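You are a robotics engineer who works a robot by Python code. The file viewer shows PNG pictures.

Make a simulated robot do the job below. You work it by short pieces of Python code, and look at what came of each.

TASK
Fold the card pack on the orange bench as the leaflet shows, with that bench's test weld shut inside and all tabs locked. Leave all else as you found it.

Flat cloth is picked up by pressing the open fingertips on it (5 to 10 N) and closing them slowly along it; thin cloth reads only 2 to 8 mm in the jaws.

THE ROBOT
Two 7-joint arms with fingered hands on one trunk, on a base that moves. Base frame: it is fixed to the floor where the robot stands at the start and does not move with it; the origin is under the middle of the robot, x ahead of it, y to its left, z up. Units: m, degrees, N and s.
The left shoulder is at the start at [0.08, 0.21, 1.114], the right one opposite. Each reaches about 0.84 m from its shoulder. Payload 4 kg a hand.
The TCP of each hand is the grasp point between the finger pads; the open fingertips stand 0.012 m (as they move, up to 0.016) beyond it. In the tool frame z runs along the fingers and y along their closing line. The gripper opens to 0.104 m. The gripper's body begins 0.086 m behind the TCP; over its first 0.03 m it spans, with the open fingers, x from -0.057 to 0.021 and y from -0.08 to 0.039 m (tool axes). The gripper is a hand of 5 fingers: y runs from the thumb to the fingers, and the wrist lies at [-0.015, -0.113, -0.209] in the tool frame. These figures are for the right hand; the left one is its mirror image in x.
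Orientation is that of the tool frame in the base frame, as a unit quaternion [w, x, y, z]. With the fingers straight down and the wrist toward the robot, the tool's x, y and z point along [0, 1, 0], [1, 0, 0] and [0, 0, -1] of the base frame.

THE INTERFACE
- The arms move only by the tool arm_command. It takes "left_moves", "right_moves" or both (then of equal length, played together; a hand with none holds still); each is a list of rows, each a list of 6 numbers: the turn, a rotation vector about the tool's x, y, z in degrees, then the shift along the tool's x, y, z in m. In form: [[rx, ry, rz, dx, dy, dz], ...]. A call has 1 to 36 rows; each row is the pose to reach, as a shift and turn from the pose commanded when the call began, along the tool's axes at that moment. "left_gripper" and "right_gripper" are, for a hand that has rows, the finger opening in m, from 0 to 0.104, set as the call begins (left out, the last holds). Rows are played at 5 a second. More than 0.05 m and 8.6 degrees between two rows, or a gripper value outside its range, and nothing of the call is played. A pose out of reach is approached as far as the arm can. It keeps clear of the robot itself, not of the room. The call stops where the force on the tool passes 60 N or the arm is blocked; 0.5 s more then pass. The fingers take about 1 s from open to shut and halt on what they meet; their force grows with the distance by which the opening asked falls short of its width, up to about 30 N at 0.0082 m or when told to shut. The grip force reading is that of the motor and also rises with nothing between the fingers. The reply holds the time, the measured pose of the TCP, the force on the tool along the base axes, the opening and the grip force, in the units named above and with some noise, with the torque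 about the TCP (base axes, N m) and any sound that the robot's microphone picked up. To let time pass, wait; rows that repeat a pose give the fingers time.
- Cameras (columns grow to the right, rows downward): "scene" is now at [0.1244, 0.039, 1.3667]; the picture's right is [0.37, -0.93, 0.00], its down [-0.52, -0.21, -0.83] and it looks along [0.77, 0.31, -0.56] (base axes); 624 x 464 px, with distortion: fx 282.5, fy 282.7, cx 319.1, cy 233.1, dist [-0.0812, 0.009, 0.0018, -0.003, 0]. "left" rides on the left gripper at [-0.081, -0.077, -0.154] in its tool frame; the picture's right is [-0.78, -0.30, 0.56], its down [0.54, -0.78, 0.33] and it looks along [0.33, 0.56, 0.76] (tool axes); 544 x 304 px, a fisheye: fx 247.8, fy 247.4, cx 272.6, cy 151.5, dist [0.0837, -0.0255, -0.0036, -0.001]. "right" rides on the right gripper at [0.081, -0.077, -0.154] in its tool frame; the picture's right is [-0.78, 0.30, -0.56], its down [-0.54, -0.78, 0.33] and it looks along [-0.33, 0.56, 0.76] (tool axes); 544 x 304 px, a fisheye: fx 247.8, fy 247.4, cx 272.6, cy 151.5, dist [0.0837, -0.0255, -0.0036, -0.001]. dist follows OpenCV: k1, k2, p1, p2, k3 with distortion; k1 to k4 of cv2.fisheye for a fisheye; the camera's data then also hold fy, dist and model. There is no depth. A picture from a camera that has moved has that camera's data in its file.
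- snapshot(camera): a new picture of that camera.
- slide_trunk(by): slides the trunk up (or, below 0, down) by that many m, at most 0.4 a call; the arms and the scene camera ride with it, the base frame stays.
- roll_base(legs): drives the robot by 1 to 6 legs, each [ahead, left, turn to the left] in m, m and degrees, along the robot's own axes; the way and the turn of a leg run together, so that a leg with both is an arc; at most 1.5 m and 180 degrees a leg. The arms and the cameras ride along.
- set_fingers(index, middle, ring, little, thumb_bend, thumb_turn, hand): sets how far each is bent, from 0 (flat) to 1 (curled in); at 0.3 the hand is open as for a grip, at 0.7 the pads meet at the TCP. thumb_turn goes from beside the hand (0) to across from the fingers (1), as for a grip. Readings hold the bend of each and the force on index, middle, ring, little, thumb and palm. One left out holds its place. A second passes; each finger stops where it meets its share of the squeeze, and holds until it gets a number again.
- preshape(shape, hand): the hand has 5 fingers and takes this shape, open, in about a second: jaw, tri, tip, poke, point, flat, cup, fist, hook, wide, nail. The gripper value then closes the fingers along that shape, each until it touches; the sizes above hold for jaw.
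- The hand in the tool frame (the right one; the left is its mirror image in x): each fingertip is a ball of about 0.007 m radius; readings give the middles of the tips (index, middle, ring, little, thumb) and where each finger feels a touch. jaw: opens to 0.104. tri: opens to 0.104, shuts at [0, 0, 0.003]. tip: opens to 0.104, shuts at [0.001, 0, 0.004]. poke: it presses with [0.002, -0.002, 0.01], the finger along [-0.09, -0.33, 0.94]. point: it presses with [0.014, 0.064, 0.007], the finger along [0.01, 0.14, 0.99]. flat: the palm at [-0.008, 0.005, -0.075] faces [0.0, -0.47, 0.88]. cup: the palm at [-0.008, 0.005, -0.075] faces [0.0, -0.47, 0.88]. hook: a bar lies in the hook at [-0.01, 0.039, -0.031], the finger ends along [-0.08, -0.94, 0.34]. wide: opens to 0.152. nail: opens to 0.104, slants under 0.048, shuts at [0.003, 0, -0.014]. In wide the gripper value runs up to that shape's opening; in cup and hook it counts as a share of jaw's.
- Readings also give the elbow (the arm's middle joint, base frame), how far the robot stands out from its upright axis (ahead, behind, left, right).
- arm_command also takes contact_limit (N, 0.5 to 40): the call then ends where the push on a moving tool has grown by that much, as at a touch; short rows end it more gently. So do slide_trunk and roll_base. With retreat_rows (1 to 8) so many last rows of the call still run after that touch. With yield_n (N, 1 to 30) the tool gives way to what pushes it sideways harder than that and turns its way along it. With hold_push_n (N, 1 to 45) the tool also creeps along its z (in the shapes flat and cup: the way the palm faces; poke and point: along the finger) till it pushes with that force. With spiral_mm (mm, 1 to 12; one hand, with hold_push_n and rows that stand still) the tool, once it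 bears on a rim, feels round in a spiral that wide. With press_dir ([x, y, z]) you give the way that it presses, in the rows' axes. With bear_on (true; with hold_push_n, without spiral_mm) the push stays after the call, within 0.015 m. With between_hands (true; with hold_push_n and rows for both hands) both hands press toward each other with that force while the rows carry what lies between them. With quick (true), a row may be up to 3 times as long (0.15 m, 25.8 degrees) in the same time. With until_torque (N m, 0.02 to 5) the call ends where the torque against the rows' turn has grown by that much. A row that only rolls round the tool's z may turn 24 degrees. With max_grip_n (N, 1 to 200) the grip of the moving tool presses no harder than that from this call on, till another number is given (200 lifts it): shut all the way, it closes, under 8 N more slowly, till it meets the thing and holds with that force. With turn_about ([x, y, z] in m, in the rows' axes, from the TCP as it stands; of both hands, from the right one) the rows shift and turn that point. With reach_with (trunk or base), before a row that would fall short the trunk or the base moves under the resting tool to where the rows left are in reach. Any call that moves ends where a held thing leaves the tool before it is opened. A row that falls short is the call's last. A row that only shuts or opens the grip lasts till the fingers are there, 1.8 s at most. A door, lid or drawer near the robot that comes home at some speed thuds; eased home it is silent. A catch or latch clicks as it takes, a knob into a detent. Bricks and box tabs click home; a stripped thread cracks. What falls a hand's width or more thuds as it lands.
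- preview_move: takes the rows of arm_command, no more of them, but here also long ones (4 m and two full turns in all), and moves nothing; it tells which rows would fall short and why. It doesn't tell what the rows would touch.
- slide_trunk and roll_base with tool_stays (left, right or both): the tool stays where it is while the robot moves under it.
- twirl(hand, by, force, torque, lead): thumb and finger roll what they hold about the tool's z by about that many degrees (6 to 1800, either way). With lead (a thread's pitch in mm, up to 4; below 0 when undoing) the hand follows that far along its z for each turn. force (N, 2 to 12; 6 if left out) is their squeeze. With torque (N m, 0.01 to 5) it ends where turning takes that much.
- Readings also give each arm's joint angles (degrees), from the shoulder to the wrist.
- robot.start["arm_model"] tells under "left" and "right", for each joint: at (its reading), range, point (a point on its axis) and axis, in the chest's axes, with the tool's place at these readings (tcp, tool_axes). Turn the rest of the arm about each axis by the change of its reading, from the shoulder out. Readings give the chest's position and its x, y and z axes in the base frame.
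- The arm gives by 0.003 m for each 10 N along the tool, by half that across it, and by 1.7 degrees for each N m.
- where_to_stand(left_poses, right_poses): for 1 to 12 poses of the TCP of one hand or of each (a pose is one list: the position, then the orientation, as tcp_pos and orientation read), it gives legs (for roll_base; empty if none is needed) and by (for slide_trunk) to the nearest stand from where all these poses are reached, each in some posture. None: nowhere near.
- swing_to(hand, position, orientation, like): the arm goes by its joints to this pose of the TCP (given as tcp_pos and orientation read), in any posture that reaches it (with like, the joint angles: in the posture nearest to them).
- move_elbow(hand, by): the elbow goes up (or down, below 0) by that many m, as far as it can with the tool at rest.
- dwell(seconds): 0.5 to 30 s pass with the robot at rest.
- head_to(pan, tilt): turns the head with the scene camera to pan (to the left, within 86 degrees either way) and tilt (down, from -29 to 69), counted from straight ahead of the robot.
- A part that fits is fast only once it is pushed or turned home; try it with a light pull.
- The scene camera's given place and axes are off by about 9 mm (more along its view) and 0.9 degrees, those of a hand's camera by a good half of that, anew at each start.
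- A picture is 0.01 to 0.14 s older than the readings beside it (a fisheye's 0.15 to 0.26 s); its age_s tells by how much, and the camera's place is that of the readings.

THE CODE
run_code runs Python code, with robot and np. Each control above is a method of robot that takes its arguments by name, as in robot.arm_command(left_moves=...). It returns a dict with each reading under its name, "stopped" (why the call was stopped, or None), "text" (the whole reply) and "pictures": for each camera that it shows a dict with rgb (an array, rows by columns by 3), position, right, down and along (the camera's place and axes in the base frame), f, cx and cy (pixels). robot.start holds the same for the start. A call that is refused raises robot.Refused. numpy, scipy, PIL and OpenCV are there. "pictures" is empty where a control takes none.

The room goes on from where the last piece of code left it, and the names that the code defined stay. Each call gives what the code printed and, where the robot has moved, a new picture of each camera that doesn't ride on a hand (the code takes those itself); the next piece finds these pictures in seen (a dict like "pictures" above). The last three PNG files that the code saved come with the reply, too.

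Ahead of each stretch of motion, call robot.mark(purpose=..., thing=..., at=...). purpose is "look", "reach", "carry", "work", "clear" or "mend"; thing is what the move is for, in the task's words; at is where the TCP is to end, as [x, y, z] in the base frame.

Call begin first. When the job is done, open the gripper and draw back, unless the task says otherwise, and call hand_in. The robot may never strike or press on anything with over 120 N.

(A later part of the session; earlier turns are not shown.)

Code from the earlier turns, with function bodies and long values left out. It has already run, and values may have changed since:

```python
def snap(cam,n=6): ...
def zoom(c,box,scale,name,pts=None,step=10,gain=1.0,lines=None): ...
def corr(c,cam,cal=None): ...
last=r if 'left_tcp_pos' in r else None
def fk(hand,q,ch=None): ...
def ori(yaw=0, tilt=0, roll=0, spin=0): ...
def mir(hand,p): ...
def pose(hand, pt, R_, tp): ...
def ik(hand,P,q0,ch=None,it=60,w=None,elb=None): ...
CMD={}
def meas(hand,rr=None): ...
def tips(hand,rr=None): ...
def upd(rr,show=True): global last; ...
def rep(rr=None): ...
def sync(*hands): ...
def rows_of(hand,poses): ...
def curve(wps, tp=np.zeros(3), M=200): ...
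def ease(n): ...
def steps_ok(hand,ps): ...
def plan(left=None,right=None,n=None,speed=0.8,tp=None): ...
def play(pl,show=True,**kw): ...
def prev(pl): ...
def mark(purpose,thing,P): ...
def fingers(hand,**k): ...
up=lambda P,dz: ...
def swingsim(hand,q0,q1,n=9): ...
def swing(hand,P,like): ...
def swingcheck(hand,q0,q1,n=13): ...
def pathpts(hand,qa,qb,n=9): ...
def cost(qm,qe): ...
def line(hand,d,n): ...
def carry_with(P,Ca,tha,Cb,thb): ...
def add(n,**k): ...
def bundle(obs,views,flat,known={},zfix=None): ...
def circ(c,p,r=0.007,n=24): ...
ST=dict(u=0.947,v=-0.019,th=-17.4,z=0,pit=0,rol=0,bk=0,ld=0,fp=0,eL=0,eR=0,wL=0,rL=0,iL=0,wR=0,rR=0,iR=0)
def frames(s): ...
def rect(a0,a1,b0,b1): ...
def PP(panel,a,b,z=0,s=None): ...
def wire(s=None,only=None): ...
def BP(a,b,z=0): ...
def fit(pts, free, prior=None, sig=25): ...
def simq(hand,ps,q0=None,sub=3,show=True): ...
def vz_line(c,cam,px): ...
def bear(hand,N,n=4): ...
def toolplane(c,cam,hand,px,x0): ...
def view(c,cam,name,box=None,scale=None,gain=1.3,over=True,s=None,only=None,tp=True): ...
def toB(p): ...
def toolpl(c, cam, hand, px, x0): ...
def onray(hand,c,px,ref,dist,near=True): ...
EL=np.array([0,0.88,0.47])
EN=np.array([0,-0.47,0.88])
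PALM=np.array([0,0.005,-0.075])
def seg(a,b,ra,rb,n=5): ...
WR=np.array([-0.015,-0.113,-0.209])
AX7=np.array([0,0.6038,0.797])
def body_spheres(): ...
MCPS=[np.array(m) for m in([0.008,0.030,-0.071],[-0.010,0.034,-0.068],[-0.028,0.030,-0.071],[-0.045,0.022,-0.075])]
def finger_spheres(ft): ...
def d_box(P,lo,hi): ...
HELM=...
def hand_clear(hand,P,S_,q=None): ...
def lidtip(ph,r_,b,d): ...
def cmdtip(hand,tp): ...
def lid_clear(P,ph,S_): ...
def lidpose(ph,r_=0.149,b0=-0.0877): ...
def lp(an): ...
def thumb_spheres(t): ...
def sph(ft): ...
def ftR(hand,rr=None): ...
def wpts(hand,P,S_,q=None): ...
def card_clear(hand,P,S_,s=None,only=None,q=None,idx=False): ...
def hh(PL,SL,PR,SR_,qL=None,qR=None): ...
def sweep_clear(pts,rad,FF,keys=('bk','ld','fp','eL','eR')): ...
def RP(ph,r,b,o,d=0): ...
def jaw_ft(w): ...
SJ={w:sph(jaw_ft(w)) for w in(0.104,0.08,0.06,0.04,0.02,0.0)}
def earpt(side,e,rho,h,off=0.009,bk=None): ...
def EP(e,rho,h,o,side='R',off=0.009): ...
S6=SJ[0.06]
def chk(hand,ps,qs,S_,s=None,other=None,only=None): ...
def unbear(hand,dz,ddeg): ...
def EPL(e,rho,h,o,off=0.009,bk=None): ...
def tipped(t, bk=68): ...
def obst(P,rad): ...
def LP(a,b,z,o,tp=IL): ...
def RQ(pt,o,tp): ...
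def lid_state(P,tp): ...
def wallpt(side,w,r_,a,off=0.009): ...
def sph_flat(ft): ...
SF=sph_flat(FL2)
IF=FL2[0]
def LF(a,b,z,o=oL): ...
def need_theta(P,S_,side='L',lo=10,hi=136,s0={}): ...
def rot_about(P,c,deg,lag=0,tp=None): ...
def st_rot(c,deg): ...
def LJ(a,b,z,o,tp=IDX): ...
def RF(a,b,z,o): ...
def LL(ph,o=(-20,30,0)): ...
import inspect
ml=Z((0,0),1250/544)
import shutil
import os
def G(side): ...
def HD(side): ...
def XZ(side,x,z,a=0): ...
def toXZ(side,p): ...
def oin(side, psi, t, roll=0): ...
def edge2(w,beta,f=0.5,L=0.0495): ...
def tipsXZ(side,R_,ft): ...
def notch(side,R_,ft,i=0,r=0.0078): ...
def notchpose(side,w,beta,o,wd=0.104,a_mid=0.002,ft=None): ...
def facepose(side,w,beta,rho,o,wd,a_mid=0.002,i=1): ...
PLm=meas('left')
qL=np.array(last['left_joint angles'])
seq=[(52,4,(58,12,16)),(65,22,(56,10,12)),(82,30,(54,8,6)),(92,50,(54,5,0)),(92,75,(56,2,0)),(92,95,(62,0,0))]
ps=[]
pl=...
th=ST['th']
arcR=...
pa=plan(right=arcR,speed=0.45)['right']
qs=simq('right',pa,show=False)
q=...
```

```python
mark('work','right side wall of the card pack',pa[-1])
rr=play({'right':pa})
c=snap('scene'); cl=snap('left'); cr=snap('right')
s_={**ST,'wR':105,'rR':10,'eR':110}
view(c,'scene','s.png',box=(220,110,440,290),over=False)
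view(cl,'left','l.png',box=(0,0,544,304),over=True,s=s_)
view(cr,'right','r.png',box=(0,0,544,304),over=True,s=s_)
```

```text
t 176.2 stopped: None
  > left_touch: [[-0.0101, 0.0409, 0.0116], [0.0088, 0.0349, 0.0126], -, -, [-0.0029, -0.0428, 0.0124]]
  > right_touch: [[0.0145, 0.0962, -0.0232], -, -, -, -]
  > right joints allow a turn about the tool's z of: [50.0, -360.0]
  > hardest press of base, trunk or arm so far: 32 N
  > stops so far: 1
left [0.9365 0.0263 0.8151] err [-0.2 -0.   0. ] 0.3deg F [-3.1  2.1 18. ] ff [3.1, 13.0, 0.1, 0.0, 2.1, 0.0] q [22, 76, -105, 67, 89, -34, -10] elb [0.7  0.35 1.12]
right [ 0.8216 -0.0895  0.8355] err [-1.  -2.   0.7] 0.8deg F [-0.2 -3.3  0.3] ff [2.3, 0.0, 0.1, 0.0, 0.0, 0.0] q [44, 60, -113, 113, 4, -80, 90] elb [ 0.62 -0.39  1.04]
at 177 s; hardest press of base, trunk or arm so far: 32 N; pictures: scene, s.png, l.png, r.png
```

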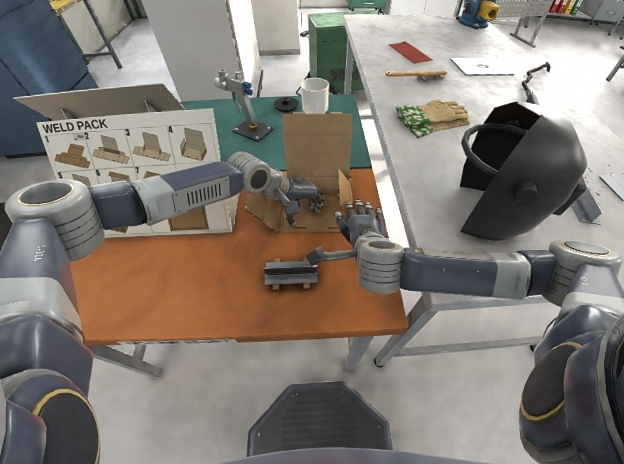

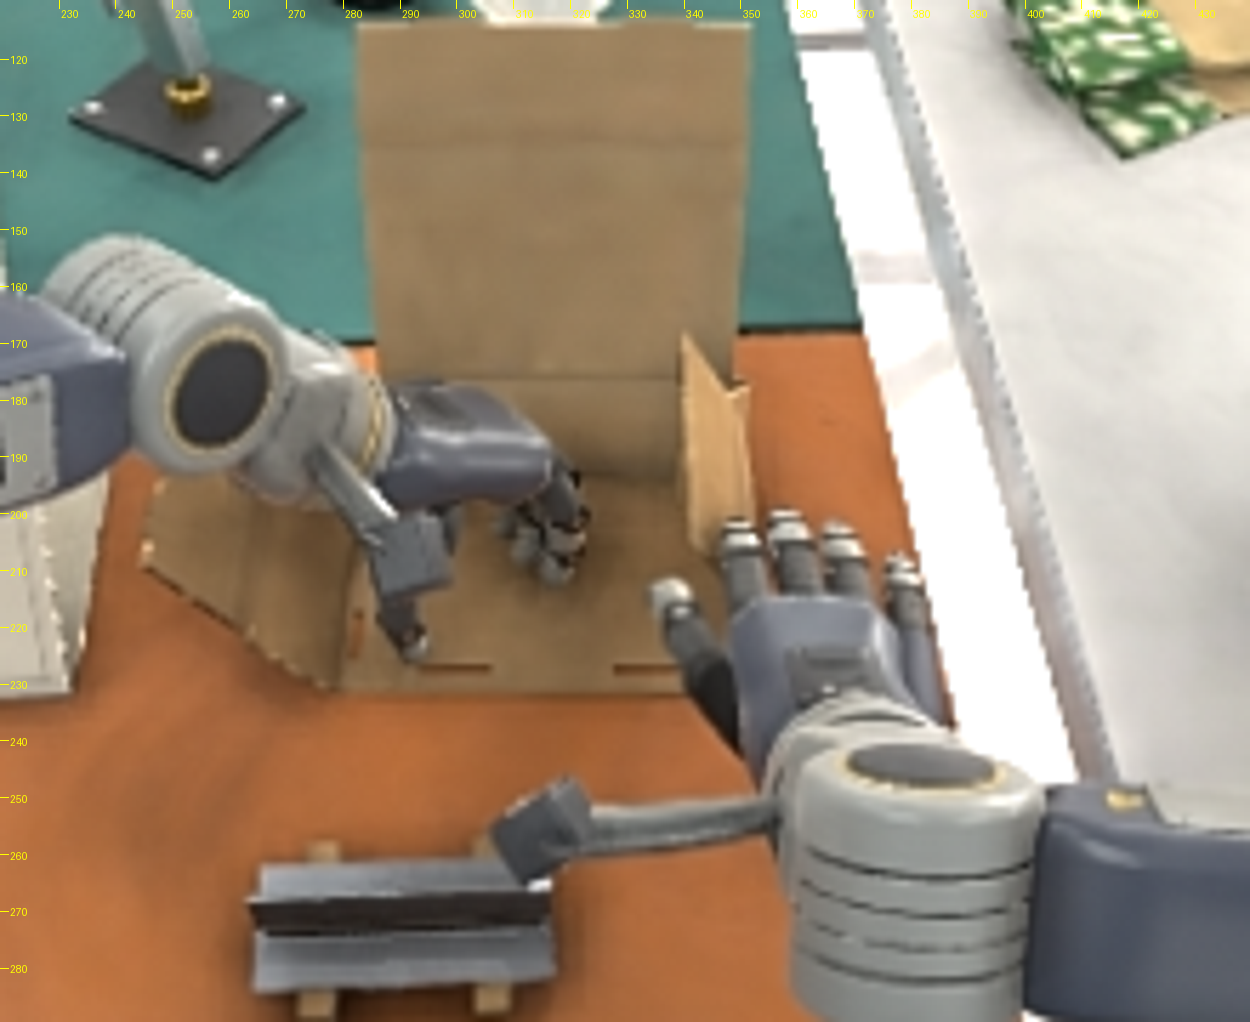

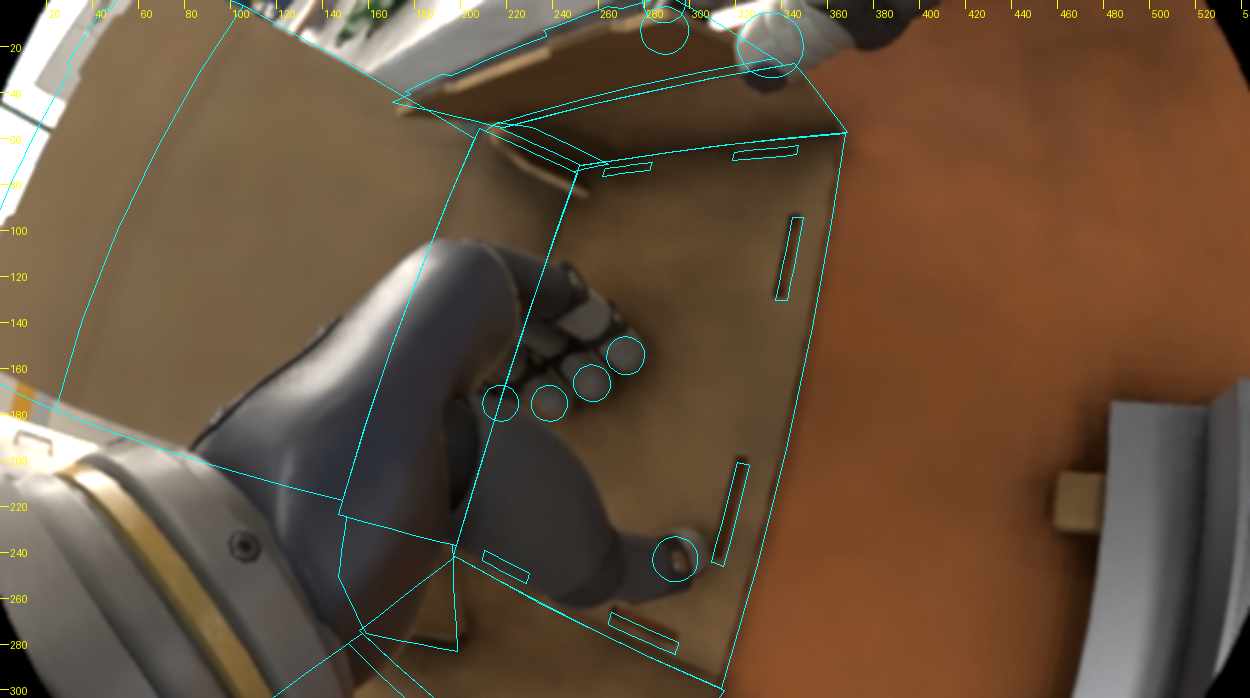

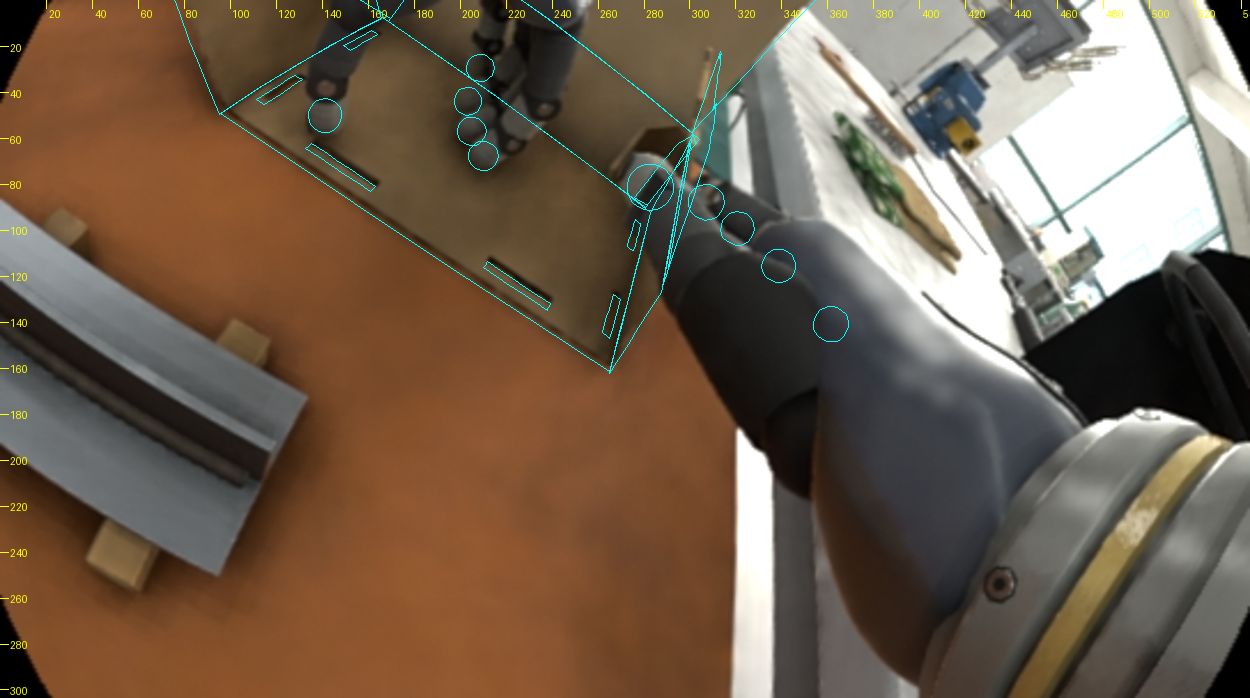

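```python
OC=(48,-8,10)
Pc,ax,ha=notchpose('R',56,4,OC,a_mid=-0.003); dirw=XZ('R',np.cos(np.radians(70)),np.sin(np.radians(70)))-XZ('R',0,0)
Ppre=(Pc[0]+0.018*dirw,Pc[1])
way=[RF(-0.038,-0.112,0.078,(th,14,0)),RF(-0.040,-0.150,0.074,(th+2,14,0)),RF(-0.046,-0.180,0.090,(th+11,9,2)),RF(-0.036,-0.182,0.125,(th+26,1,5)),Ppre]
pb=plan(right=way,speed=0.7,tp=IF)['right']; qs=simq('right',pb,show=False)
for P,q in zip(pb,qs):
    print(toB(P[0]+P[1]@IF).round(3),[min(card_clear('right',P,SF,{'wR':w_,'rR':4},['wR','rR','iR'],q).values()) for w_ in(50,56,62)],{k:v for k,v in hand_clear('right',P,SF,q).items() if k in('slab','helm','weld')},q.round())
print([min(card_clear('right',Ppre,SJ[0.104],{'wR':w_,'rR':4},['wR','rR','iR'],q).values()) for w_ in(50,56,62)],hand_clear('right',Ppre,SJ[0.104],q))
prev({'right':pb})
```

```text
[-0.038 -0.094  0.078] [-0.0044, -0.001, -0.0077] {'slab': 0.0683, 'helm': 0.1297, 'weld': 0.0925} [  47.   61. -116.  113.    2.  -76.   90.]
[-0.038 -0.127  0.077] [-0.0069, -0.0082, -0.0042] {'slab': 0.0401, 'helm': 0.1509, 'weld': 0.1164} [  56.   64. -120.  115.   -0.  -70.   90.]
[-0.041 -0.154  0.074] [-0.0048, -0.0073, 0.0036] {'slab': 0.0229, 'helm': 0.1227, 'weld': 0.1417} [  63.   68. -123.  116.    1.  -61.   89.]
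[-0.045 -0.174  0.083] [-0.0005, 0.0096, 0.02] {'slab': 0.0267, 'helm': 0.1002, 'weld': 0.1705} [  68.   77. -124.  118.    9.  -49.   84.]
[-0.046 -0.181  0.094] [0.0054, 0.0137, 0.0247] {'slab': 0.0358, 'helm': 0.0892, 'weld': 0.1845} [  69.   87. -123.  117.   19.  -38.   80.]
[-0.044 -0.182  0.106] [0.015, 0.0175, 0.0254] {'slab': 0.0479, 'helm': 0.0818, 'weld': 0.1957} [  67.   98. -124.  115.   31.  -27.   75.]
[-0.04  -0.182  0.119] [0.0258, 0.0255, 0.03] {'slab': 0.0594, 'helm': 0.0719, 'weld': 0.2078} [  62.  110. -130.  112.   45.  -13.   71.]
[-0.035 -0.182  0.126] [0.0325, 0.0311, 0.0339] {'slab': 0.0661, 'helm': 0.0587, 'weld': 0.2179} [  50.  122. -144.  107.   56.    5.   69.]
[-0.028 -0.177  0.131] [0.0335, 0.0326, 0.0335] {'slab': 0.0708, 'helm': 0.04, 'weld': 0.224} [  47.  124. -147.  101.   25.   14.   99.]
[-0.018 -0.166  0.135] [0.0311, 0.0292, 0.0309] {'slab': 0.0764, 'helm': 0.029, 'weld': 0.2276} [  45.  122. -145.   94.    7.   22.  115.]
[-0.006 -0.151  0.138] [0.0319, 0.0251, 0.0229] {'slab': 0.0842, 'helm': 0.0188, 'weld': 0.2298} [  40.  121. -147.   87.    6.   30.  116.]
[ 0.005 -0.136  0.139] [0.0352, 0.0274, 0.0198] {'slab': 0.088, 'helm': 0.0242, 'weld': 0.2314} [  36.  119. -147.   80.    3.   37.  117.]
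[ 0.011 -0.128  0.139] [0.0365, 0.0282, 0.0216] {'slab': 0.0905, 'helm': 0.0273, 'weld': 0.2326} [  34.  118. -147.   75.    2.   41.  118.]
[0.0175, 0.014, 0.0117] {'bench': 0.1086, 'slab': 0.0708, 'helm': 0.0273, 'leaf': 0.3741, 'weld': 0.227}
every row is in reach
right fingertips at the last pose, as now bent (base frame): [[0.945, 0.199, 0.942], [0.97, 0.197, 0.931], [0.987, 0.181, 0.933], [1.0, 0.152, 0.945], [0.91, 0.175, 0.974]]
at 177 s; hardest press of base, trunk or arm so far: 32 N; pictures: scene
```

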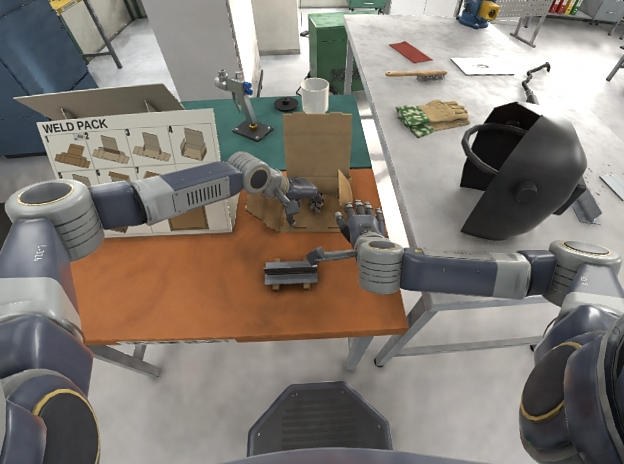

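```python
print(HELM.shape); print(HELM[::max(1,len(HELM)//40)].round(3))
cS=snap('scene'); cc=corr(cS,'scene')
zoom(cc,(440,80,624,260),6,'s.png',gain=1.6,lines=[circ(cc,p,0.004) if 'r' in inspect.signature(circ).parameters else circ(cc,p) for p in HELM[::3]],step=10)
def swivel(hand,P,q,dz,steps=12):
    q=np.array(q,float); z0=fk(hand,q)[2][3][2]
    for k in range(200):
        pc,Rc,pts,ax=fk(hand,q); J=np.r_[np.cross(ax,pc-pts).T,ax.T]; n=np.linalg.svd(J)[2][-1]
        dzdq=np.r_[np.cross(ax[:3],pts[3]-pts[:3])[:,2],0,0,0,0]@n
        err=z0+dz-pts[3][2]
        if abs(err)<0.003: break
        q2,e=ik(hand,P,q+n*np.sign(err*dzdq)*2.0)
        if np.abs(q2-q).max()<0.2: break
        q=q2
    return q
for i in (8,10,12):
    for dz in (0,-0.06,-0.12,-0.18):
        q=swivel('right',pb[i],qs[i],dz); print(i,dz,q.round(),fk('right',q)[2][3].round(2),hand_clear('right',pb[i],SF,q)['helm'])
```

```text
(39, 3)
[[ 0.838 -0.345  0.853]
 [ 0.837 -0.349  0.88 ]
 [ 0.836 -0.354  0.906]
 [ 0.835 -0.358  0.933]
 [ 0.833 -0.362  0.96 ]
 [ 0.832 -0.366  0.987]
 [ 0.831 -0.371  1.013]
 [ 0.83  -0.375  1.04 ]
 [ 0.83  -0.375  1.04 ]
 [ 0.843 -0.39   1.07 ]
 [ 0.857 -0.405  1.1  ]
 [ 0.87  -0.42   1.13 ]
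 [ 0.838 -0.345  0.853]
 [ 0.825 -0.37   0.853]
 [ 0.813 -0.395  0.853]
 [ 0.8   -0.42   0.853]
 [ 0.8   -0.42   0.853]
 [ 0.797 -0.42   0.89 ]
 [ 0.794 -0.42   0.928]
 [ 0.791 -0.42   0.965]
 [ 0.788 -0.42   1.003]
 [ 0.785 -0.42   1.04 ]
 [ 0.84  -0.41   1.04 ]
 [ 0.847 -0.372  1.04 ]
 [ 0.866 -0.339  1.04 ]
 [ 0.896 -0.318  1.04 ]
 [ 0.93  -0.31   1.04 ]
 [ 0.964 -0.318  1.04 ]
 [ 0.994 -0.339  1.04 ]
 [ 1.013 -0.372  1.04 ]
 [ 1.02  -0.41   1.04 ]
 [ 0.975 -0.385  0.853]
 [ 0.977 -0.387  0.888]
 [ 0.979 -0.389  0.924]
 [ 0.981 -0.391  0.959]
 [ 0.984 -0.394  0.994]
 [ 0.986 -0.396  1.029]
 [ 0.988 -0.398  1.065]
 [ 0.99  -0.4    1.1  ]]
8 0 [  47.  124. -147.  101.   25.   14.   99.] [ 0.6  -0.38  1.37] 0.04
8 -0.06 [  61.  112. -126.  101.  -51.   18.  163.] [ 0.56 -0.44  1.31] 0.04
8 -0.12 [  64.  106. -120.  101.  -66.   24.  173.] [ 0.55 -0.46  1.28] 0.04
8 -0.18 [  64.  106. -120.  101.  -66.   24.  173.] [ 0.55 -0.46  1.28] 0.04
10 0 [  40.  121. -147.   87.    6.   30.  116.] [ 0.62 -0.37  1.36] 0.0188
10 -0.06 [  53.  110. -123.   87.  -37.   35.  145.] [ 0.59 -0.43  1.3 ] 0.0188
10 -0.12 [  59.   98. -109.   87.  -60.   44.  158.] [ 0.58 -0.46  1.24] 0.0188
10 -0.18 [ 61.  88. -97.  87. -75.  54. 163.] [ 0.57 -0.47  1.18] 0.0188
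12 0 [  34.  118. -147.   75.    2.   41.  118.] [ 0.65 -0.35  1.34] 0.0273
12 -0.06 [  46.  107. -122.   75.  -35.   46.  140.] [ 0.62 -0.41  1.28] 0.0273
12 -0.12 [  51.   95. -105.   75.  -58.   55.  151.] [ 0.61 -0.44  1.22] 0.0273
12 -0.18 [ 52.  85. -92.  75. -74.  64. 156.] [ 0.61 -0.45  1.16] 0.0273
at 177 s; hardest press of base, trunk or arm so far: 32 N; pictures: s.png
```

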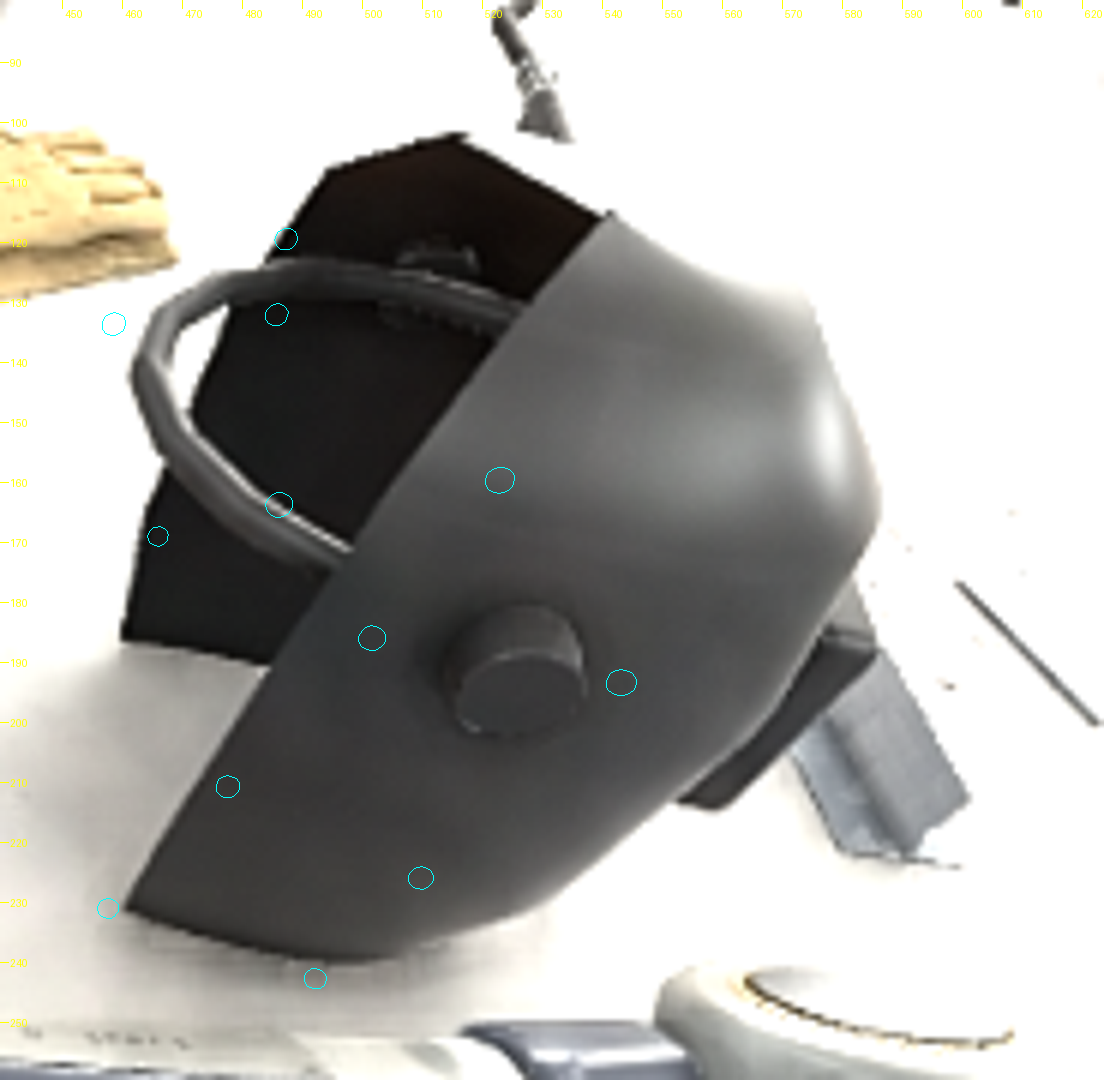

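```python
OC=(47,-10,9)
Pc,ax,ha=notchpose('R',57,4,OC,a_mid=-0.003); dirw=XZ('R',np.cos(np.radians(75)),np.sin(np.radians(75)))-XZ('R',0,0)
Ppre=(Pc[0]+0.018*dirw,Pc[1]); print(ax,ha)
way=[RF(-0.038,-0.112,0.078,(th,14,0)),RF(-0.040,-0.150,0.074,(th+2,13,0)),RF(-0.046,-0.180,0.090,(th+9,6,2)),RF(-0.036,-0.172,0.125,(th+22,-3,4)),Ppre]
pb=plan(right=way,speed=0.7,tp=IF)['right']; qs=simq('right',pb,show=False)
mn=1
for P,q in zip(pb,qs):
    h_=hand_clear('right',P,SF,q); mn=min(mn,h_['helm'])
    print(toB(P[0]+P[1]@IF).round(3),[min(card_clear('right',P,SF,{'wR':w_,'rR':4},['wR','rR','iR'],q).values()) for w_ in(50,56,62)],h_['slab'],h_['helm'],q.round())
print([min(card_clear('right',Ppre,SJ[0.104],{'wR':w_,'rR':4},['wR','rR','iR'],q).values()) for w_ in(50,56,62)])
if mn>0.026:
    mark('reach','right inner wall of the card pack',pb[-1])
    rr=play({'right':pb})
    if not rr['stopped']: upd(robot.preshape(shape='jaw',hand='right'))
    c=snap('scene'); cl=snap('left'); cr=snap('right')
    s_={**ST,'wR':56,'rR':4}
    view(c,'scene','s.png',box=(220,110,440,290),over=True,s=s_)
    view(cl,'left','l.png',box=(0,0,544,304),over=True,s=s_)
    view(cr,'right','r.png',box=(0,0,544,304),over=True,s=s_)
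```

```text
-15.316804901490482 47.4742685721257
[-0.038 -0.094  0.078] [-0.0045, -0.001, -0.0076] 0.0683 0.1297 [  47.   61. -116.  113.    2.  -76.   90.]
[-0.038 -0.127  0.077] [-0.0068, -0.0083, -0.0043] 0.0402 0.1509 [  55.   64. -120.  115.    1.  -70.   89.]
[-0.041 -0.155  0.074] [-0.005, -0.0074, 0.0036] 0.0234 0.1227 [  62.   69. -122.  117.    3.  -61.   87.]
[-0.045 -0.175  0.083] [0.0004, 0.0102, 0.0189] 0.0269 0.1011 [  67.   78. -121.  118.   15.  -51.   82.]
[-0.046 -0.18   0.095] [0.0053, 0.0129, 0.0237] 0.0371 0.0935 [  67.   88. -120.  118.   29.  -42.   76.]
[-0.043 -0.178  0.109] [0.0151, 0.0156, 0.0221] 0.051 0.0907 [  65.   99. -120.  116.   44.  -32.   69.]
[-0.038 -0.174  0.122] [0.026, 0.0231, 0.025] 0.0633 0.0801 [  60.  112. -125.  112.   65.  -20.   57.]
[-0.033 -0.169  0.128] [0.0283, 0.0266, 0.0263] 0.0695 0.0646 [  53.  120. -133.  107.  105.  -11.   20.]
[-0.026 -0.162  0.132] [0.0283, 0.0264, 0.0266] 0.0752 0.0516 [  59.  111. -121.  102.  112.  -25.    3.]
[-0.016 -0.153  0.136] [0.0298, 0.0243, 0.0235] 0.0816 0.0365 [  58.  106. -115.   95.  117.  -35.   -8.]
[-0.005 -0.141  0.138] [0.0343, 0.0253, 0.0198] 0.0882 0.0315 [  55.  103. -112.   87.  121.  -43.  -17.]
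[ 0.006 -0.13   0.139] [0.0364, 0.029, 0.0205] 0.0913 0.0327 [  51.  100. -110.   80.  123.  -50.  -24.]
[ 0.012 -0.124  0.139] [0.0381, 0.0291, 0.0229] 0.0933 0.0346 [  49.   99. -109.   76.  125.  -53.  -27.]
[0.019, 0.0141, 0.0114]
t 181.9 stopped: None
  > left_touch: [[-0.0101, 0.0372, 0.0114], [0.0093, 0.0353, 0.0105], -, -, [-0.0033, -0.0354, 0.0121]]
  > right joints allow a turn about the tool's z of: [170.0, -70.0]
  > hardest press of base, trunk or arm so far: 32 N
  > stops so far: 1
left [0.938  0.0251 0.8138] err [ 1.3 -1.2 -1.3] 0.5deg F [ 1.9 -0.8 16.5] ff [2.2, 7.6, 0.1, 0.0, 7.2, 0.0] q [21, 76, -104, 66, 89, -35, -10] elb [0.7  0.35 1.12]
right [ 0.8937 -0.2099  0.9332] err [-1.1 -1.7  0.1] 0.2deg F [ 0.3 -0.2  0.4] ff [0.1, 0.0, 0.0, 0.1, 0.0, 0.0] q [51, 76, -78, 77, 90, -76, -19] elb [ 0.61 -0.43  1.1 ]
t 182.8 stopped: None
  > left_touch: [[-0.0098, 0.0366, 0.0107], [0.0087, 0.0348, 0.0114], -, -, [-0.0037, -0.0355, 0.0122]]
  > hardest press of base, trunk or arm so far: 32 N
  > stops so far: 1
left [0.938  0.0251 0.8138] err [ 1.3 -1.2 -1.3] 0.5deg F [ 1.3 -1.5 16.8] ff [2.1, 7.5, 0.1, 0.0, 7.2, 0.0] q [21, 76, -104, 66, 89, -35, -10] elb [0.7  0.35 1.12]
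right [ 0.8936 -0.2099  0.9332] err [-1.2 -1.7  0.1] 0.2deg F [0.1 0.4 0.3] ff [0.0, 0.1, 0.1, 0.0, 0.0, 0.0] q [51, 76, -78, 77, 90, -76, -19] elb [ 0.61 -0.43  1.1 ]
at 183 s; hardest press of base, trunk or arm so far: 32 N; pictures: scene, s.png, l.png, r.png
```

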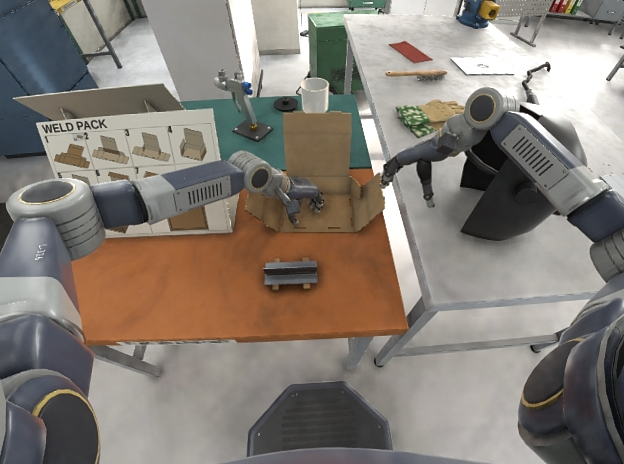

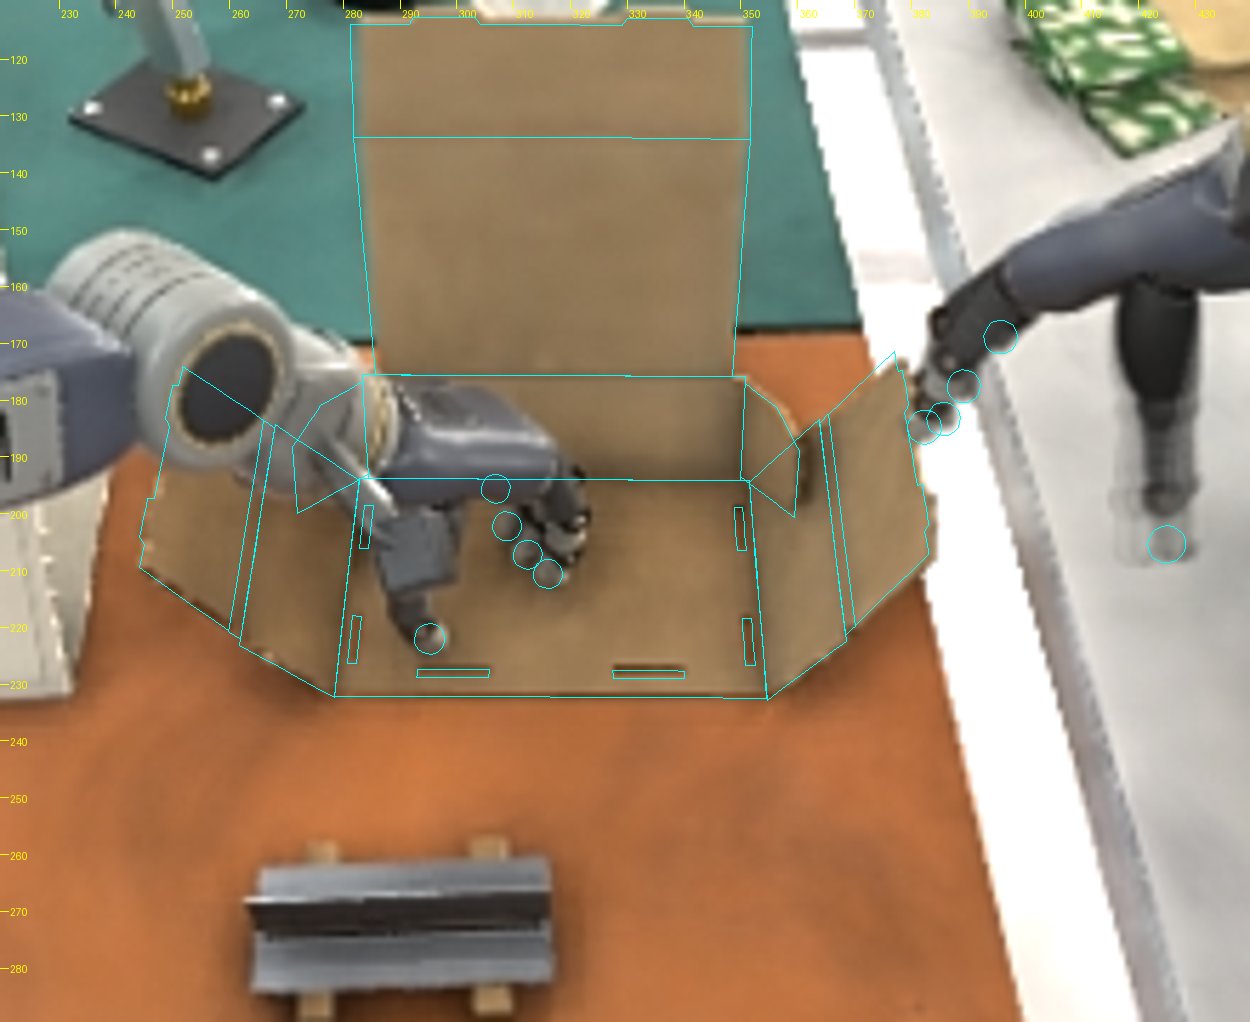

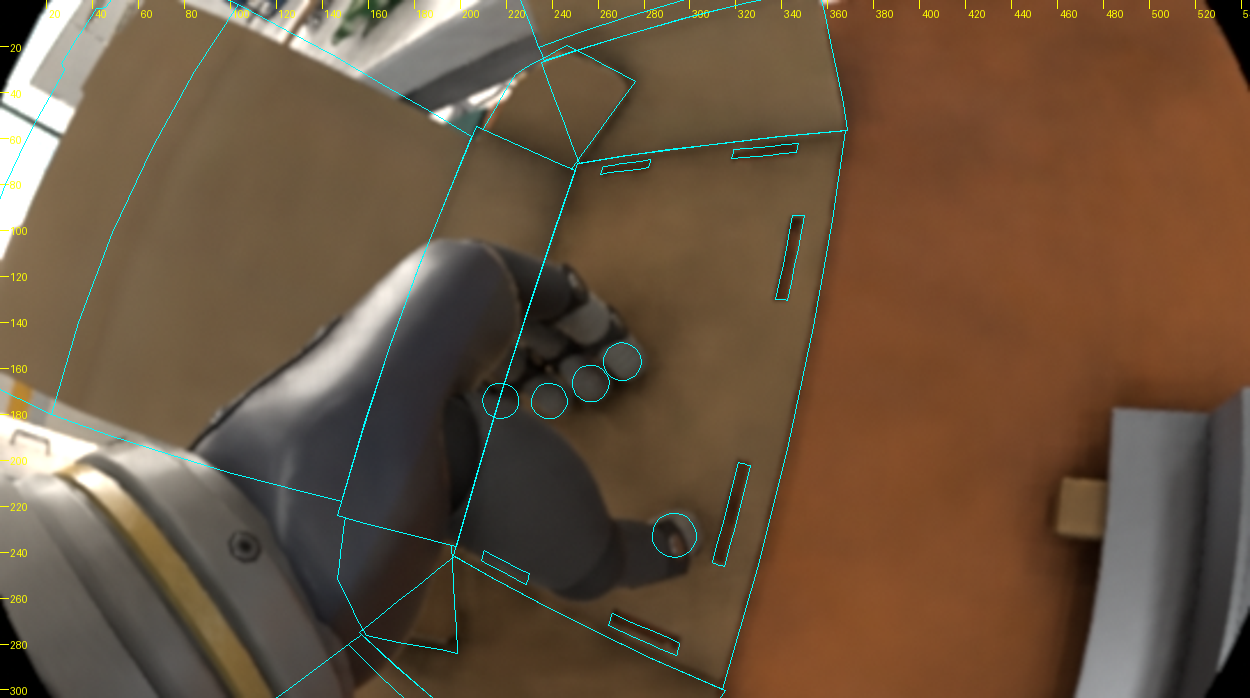

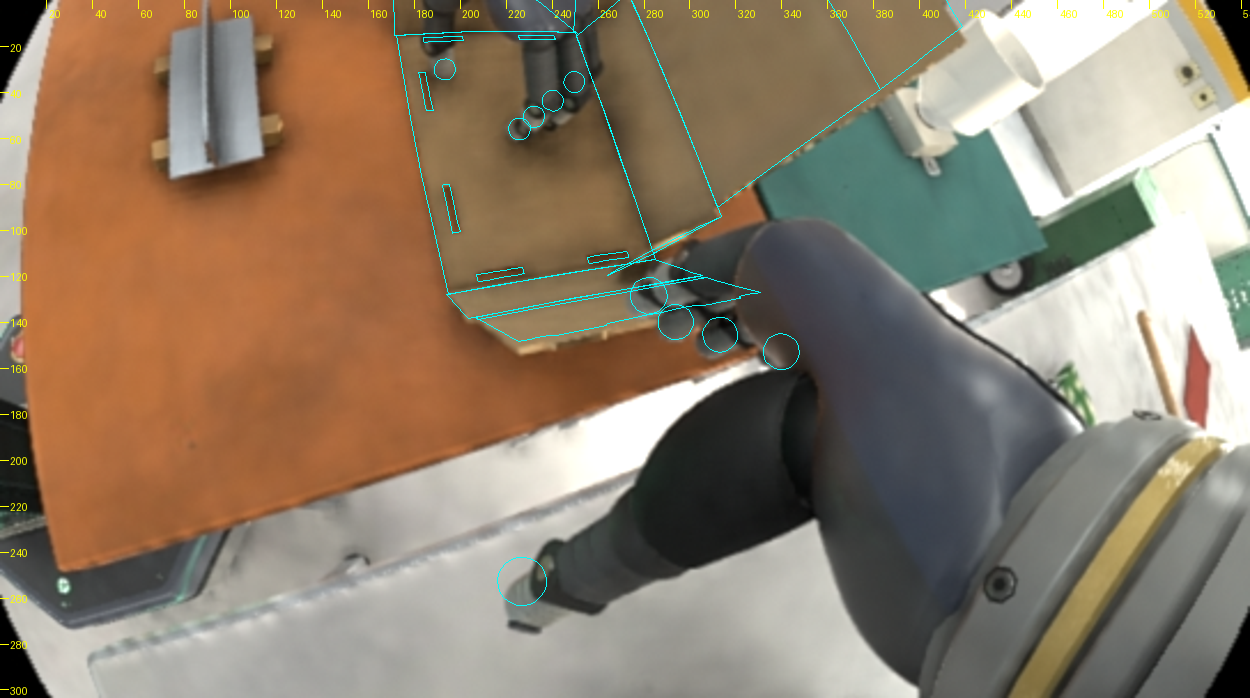

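```python
c=snap('scene'); cr=snap('right')
ST['wR']=55; ST['rR']=4
mr=view(cr,'right','r.png',box=(180,100,350,180),over=False,gain=1.5)
ms=view(c,'scene','s.png',box=(340,160,410,240),over=False)
q=np.array(last['right_joint angles']); print(hand_clear('right',meas('right'),SJ[0.104],q)); print(last['right_fingertips'])
```

```text
{'bench': 0.1103, 'slab': 0.0731, 'helm': 0.0328, 'leaf': 0.3725, 'weld': 0.226}
[[0.006, 0.061, 0.0009], [-0.0108, 0.0619, 0.005], [-0.0277, 0.0637, -0.0028], [-0.0449, 0.059, -0.0211], [0.0104, -0.0521, 0.004]]
at 183 s; hardest press of base, trunk or arm so far: 32 N; pictures: r.png, s.png
```

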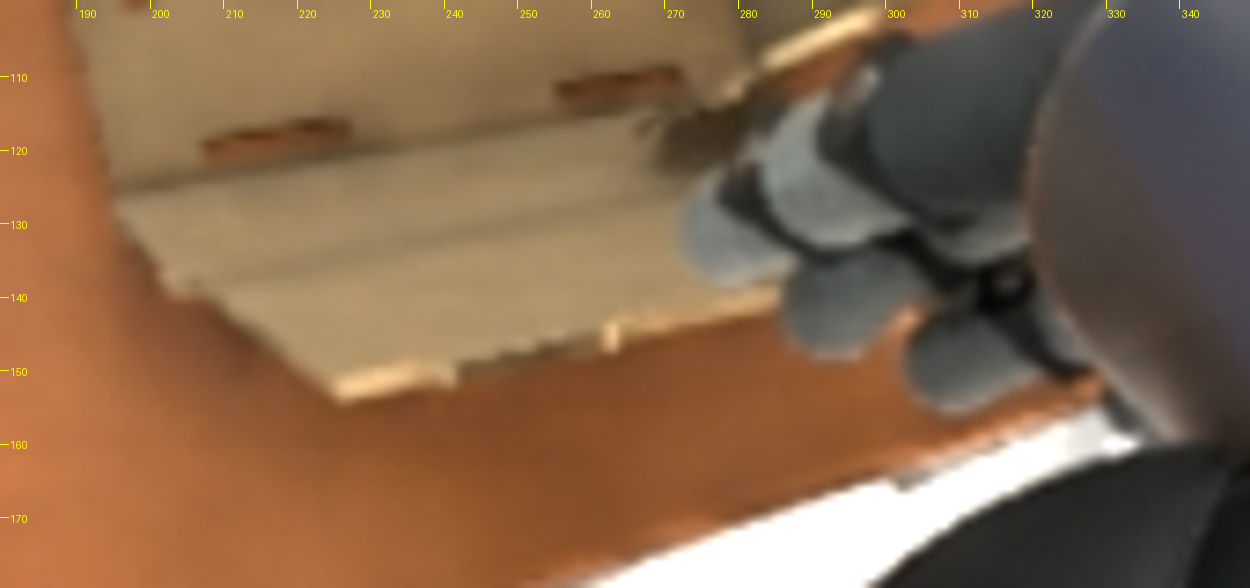

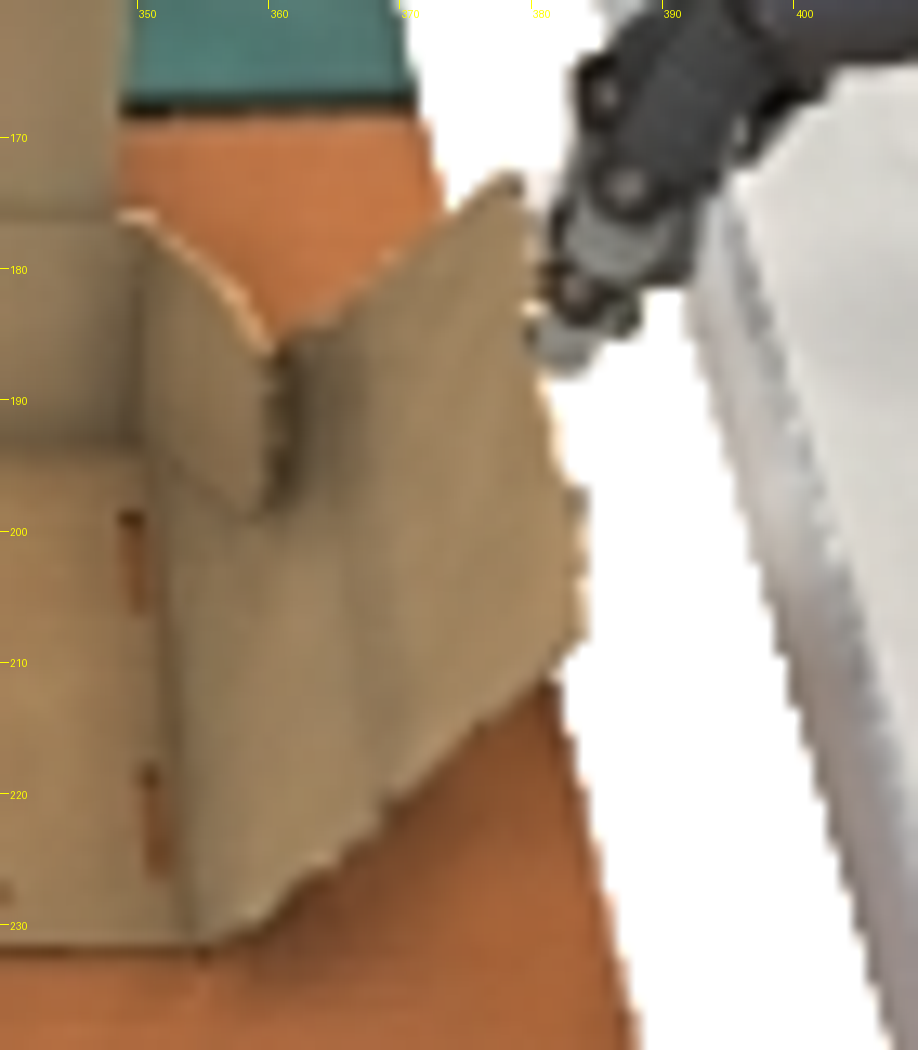

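```python
rr=robot.snapshot(camera='scene'); print([k for k in rr.keys()][:12])
if 'right_fingertips' in rr: upd(rr,False); print(rr['right_fingertips'])
cl=snap('left')
fit([(cr,'right',mr(335,380),'iR',-0.0645,-0.0495),(cr,'right',mr(277,140),'base',-0.035,-0.092),(cr,'right',mr(618,86),'base',0.035,-0.092),(cr,'right',mr(168,290),'wR',-0.0685,-0.0535),(cr,'right',mr(770,288),'iR',0.008,-0.0495),
     (c,'scene',ms(582,640),'iR',-0.0645,-0.0495),(c,'scene',ms(508,172),'iR',0.064,-0.0495),(c,'scene',ms(152,825),'base',-0.035,-0.092),(c,'scene',ms(132,563),'base',0.035,-0.092)],['u','v','th','wR','rR'])
view(cr,'right','r.png',box=(180,90,350,180),over=True,gain=1.5)
print(edge2(ST['wR'],ST['rR'],f=1)[0],[toXZ('R',t).round(4) for t in tips('right')])
```

```text
['stopped', 'text', 'taken', 'pictures']
{'u': 0.9553, 'v': -0.0066, 'th': -3.5, 'wR': 53.3, 'rR': 4.6} res [-4.3  1.1 -0.3 -0.6  0.3 -0.5  0.4  0.1  5.4 -0.7  0.1  1.  -0.5 -1.  -0.4  0.3 -0.3  0.4]
[0.062  0.0907] [array([ 0.0591,  0.1205, -0.0138]), array([ 0.0699,  0.1137, -0.002 ]), array([0.0797, 0.1183, 0.0131]), array([0.0944, 0.1342, 0.0267]), array([ 0.1399,  0.1374, -0.0914])]
at 183 s; hardest press of base, trunk or arm so far: 32 N; pictures: r.png
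```

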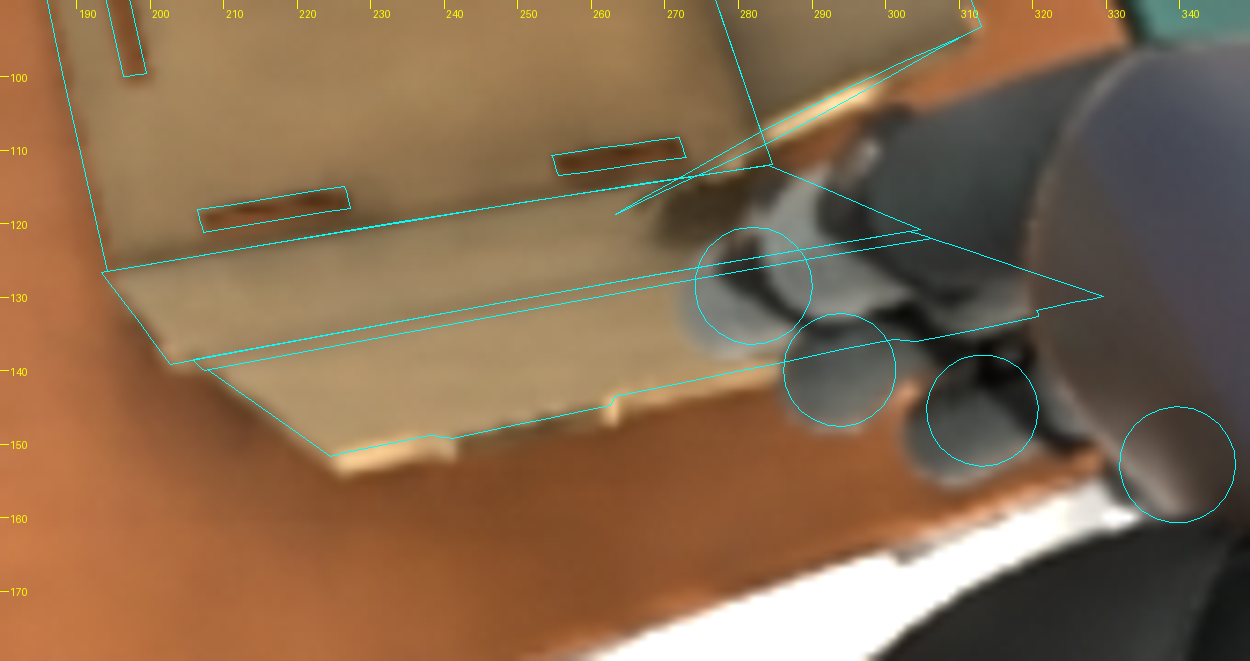

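```python
def notchpose(side,w,beta,o,wd=0.104,a_mid=-0.003,ft=None,comp=0.0,f=0.6):
    R_=oin(side,*o); ft=jaw_ft(wd) if ft is None else ft; N,ax,ha,T=notch(side,R_,ft); e,k1,k2,d=edge2(w,beta,f)
    e=e+0.001*np.array([d[1],-d[0]]); e=e*(1-comp/np.linalg.norm(e))
    return (XZ(side,e[0]-N[0],e[1]-N[1],a_mid-T[1,2]),R_)
def cor(hand,P): return (P[0]-ERR[hand],P[1])
ERR={'right':(meas('right')[0]-CMD['right'][0])*0.6,'left':np.zeros(3)}
w0=ST['wR']
ps=[notchpose('R',w0+2.5,5,OC,comp=-0.011),notchpose('R',w0+1.5,5,OC,comp=-0.004),notchpose('R',w0+1.5,6,OC,comp=0.0005),notchpose('R',w0-1,20,OC,comp=0.0015),notchpose('R',w0+3,26,OC,comp=0.0017),notchpose('R',w0+10,29,OC,comp=0.0017)]
ps=[cor('right',P) for P in ps]
q=np.array(last['right_joint angles']); 
for P,q in zip(ps,simq('right',ps,show=False)):
    N=notch('R',P[1],jaw_ft(0.104))[0]+toXZ('R',P[0])[:2]
    print(N.round(4),round(np.linalg.norm(N),4),round(np.degrees(np.arctan2(N[1],N[0])),1),{k:v for k,v in hand_clear('right',P,SJ[0.104],q).items() if k in('slab','helm')})
print(toXZ('R',meas('right')[0])[:2]+notch('R',meas('right')[1],jaw_ft(0.104))[0])
```

```text
[0.0636 0.1022] 0.1204 58.1 {'slab': 0.0659, 'helm': 0.0348}
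[0.0616 0.0952] 0.1134 57.1 {'slab': 0.0618, 'helm': 0.0331}
[0.0583 0.0919] 0.1088 57.6 {'slab': 0.0617, 'helm': 0.0343}
[0.0501 0.0941] 0.1066 62.0 {'slab': 0.0644, 'helm': 0.0426}
[0.0379 0.0984] 0.1055 68.9 {'slab': 0.0689, 'helm': 0.0554}
[0.0228 0.1025] 0.105 77.4 {'slab': 0.0755, 'helm': 0.0704}
[0.0648 0.1117]
at 183 s; hardest press of base, trunk or arm so far: 32 N; pictures: none, as the robot has not moved
```

```python
mark('work','right inner wall of the card pack',ps[-1])
rr=play({'right':ps})
print(last['right_fingertips'],[toXZ('R',t).round(4) for t in tips('right')])
def look(side='R',s=None,sb=(300,140,410,250),cams=('scene','left','right')):
    global c,cl,cr,ms,ml,mr
    c=snap('scene'); cl=snap('left'); cr=snap('right')
    if 'scene' in cams: ms=view(c,'scene','s.png',box=sb,over=s is not None,s={**ST,**(s or {})})
    if 'left' in cams: ml=view(cl,'left','l.png',box=(100,0,444,230),over=s is not None,s={**ST,**(s or {})},gain=1.6)
    if 'right' in cams: mr=view(cr,'right','r.png',box=(100,0,444,230),over=s is not None,s={**ST,**(s or {})},gain=1.6)
look('R',{'wR':63,'rR':17,'iR':12})
```

```text
t 184.8 stopped: None
  > left_touch: [[-0.0105, 0.0376, 0.0111], [0.0095, 0.034, 0.0105], -, -, [-0.0037, -0.0355, 0.0125]]
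  > right_touch: [-, [-0.0073, 0.0613, 0.0117], -, -, -]
  > right joints allow a turn about the tool's z of: [170.0, -80.0]
  > hardest press of base, trunk or arm so far: 32 N
  > stops so far: 1
left [0.9379 0.0249 0.8138] err [ 1.2 -1.4 -1.3] 0.6deg F [ 1.9 -0.8 18. ] ff [2.3, 7.6, 0.0, 0.0, 8.0, 0.1] q [21, 76, -104, 66, 89, -35, -10] elb [0.71 0.35 1.12]
right [ 0.8966 -0.1695  0.928 ] err [-0.4 -1.5  3.9] 1.1deg F [ 0.1 -2.2  8.3] ff [0.0, 8.8, 0.0, 0.0, 0.1, 0.0] q [47, 75, -79, 79, 88, -72, -14] elb [ 0.62 -0.42  1.1 ]
[[0.0066, 0.0579, 0.003], [-0.0089, 0.0587, 0.0035], [-0.0279, 0.0592, -0.0008], [-0.0425, 0.0568, -0.0197], [-0.0003, -0.059, 0.002]] [array([ 0.0206,  0.1148, -0.0159]), array([ 0.0305,  0.1118, -0.0043]), array([0.0429, 0.113 , 0.0107]), array([0.0543, 0.1295, 0.0238]), array([ 0.1115,  0.1327, -0.0875])]
at 185 s; hardest press of base, trunk or arm so far: 32 N; pictures: scene, s.png, l.png, r.png
```

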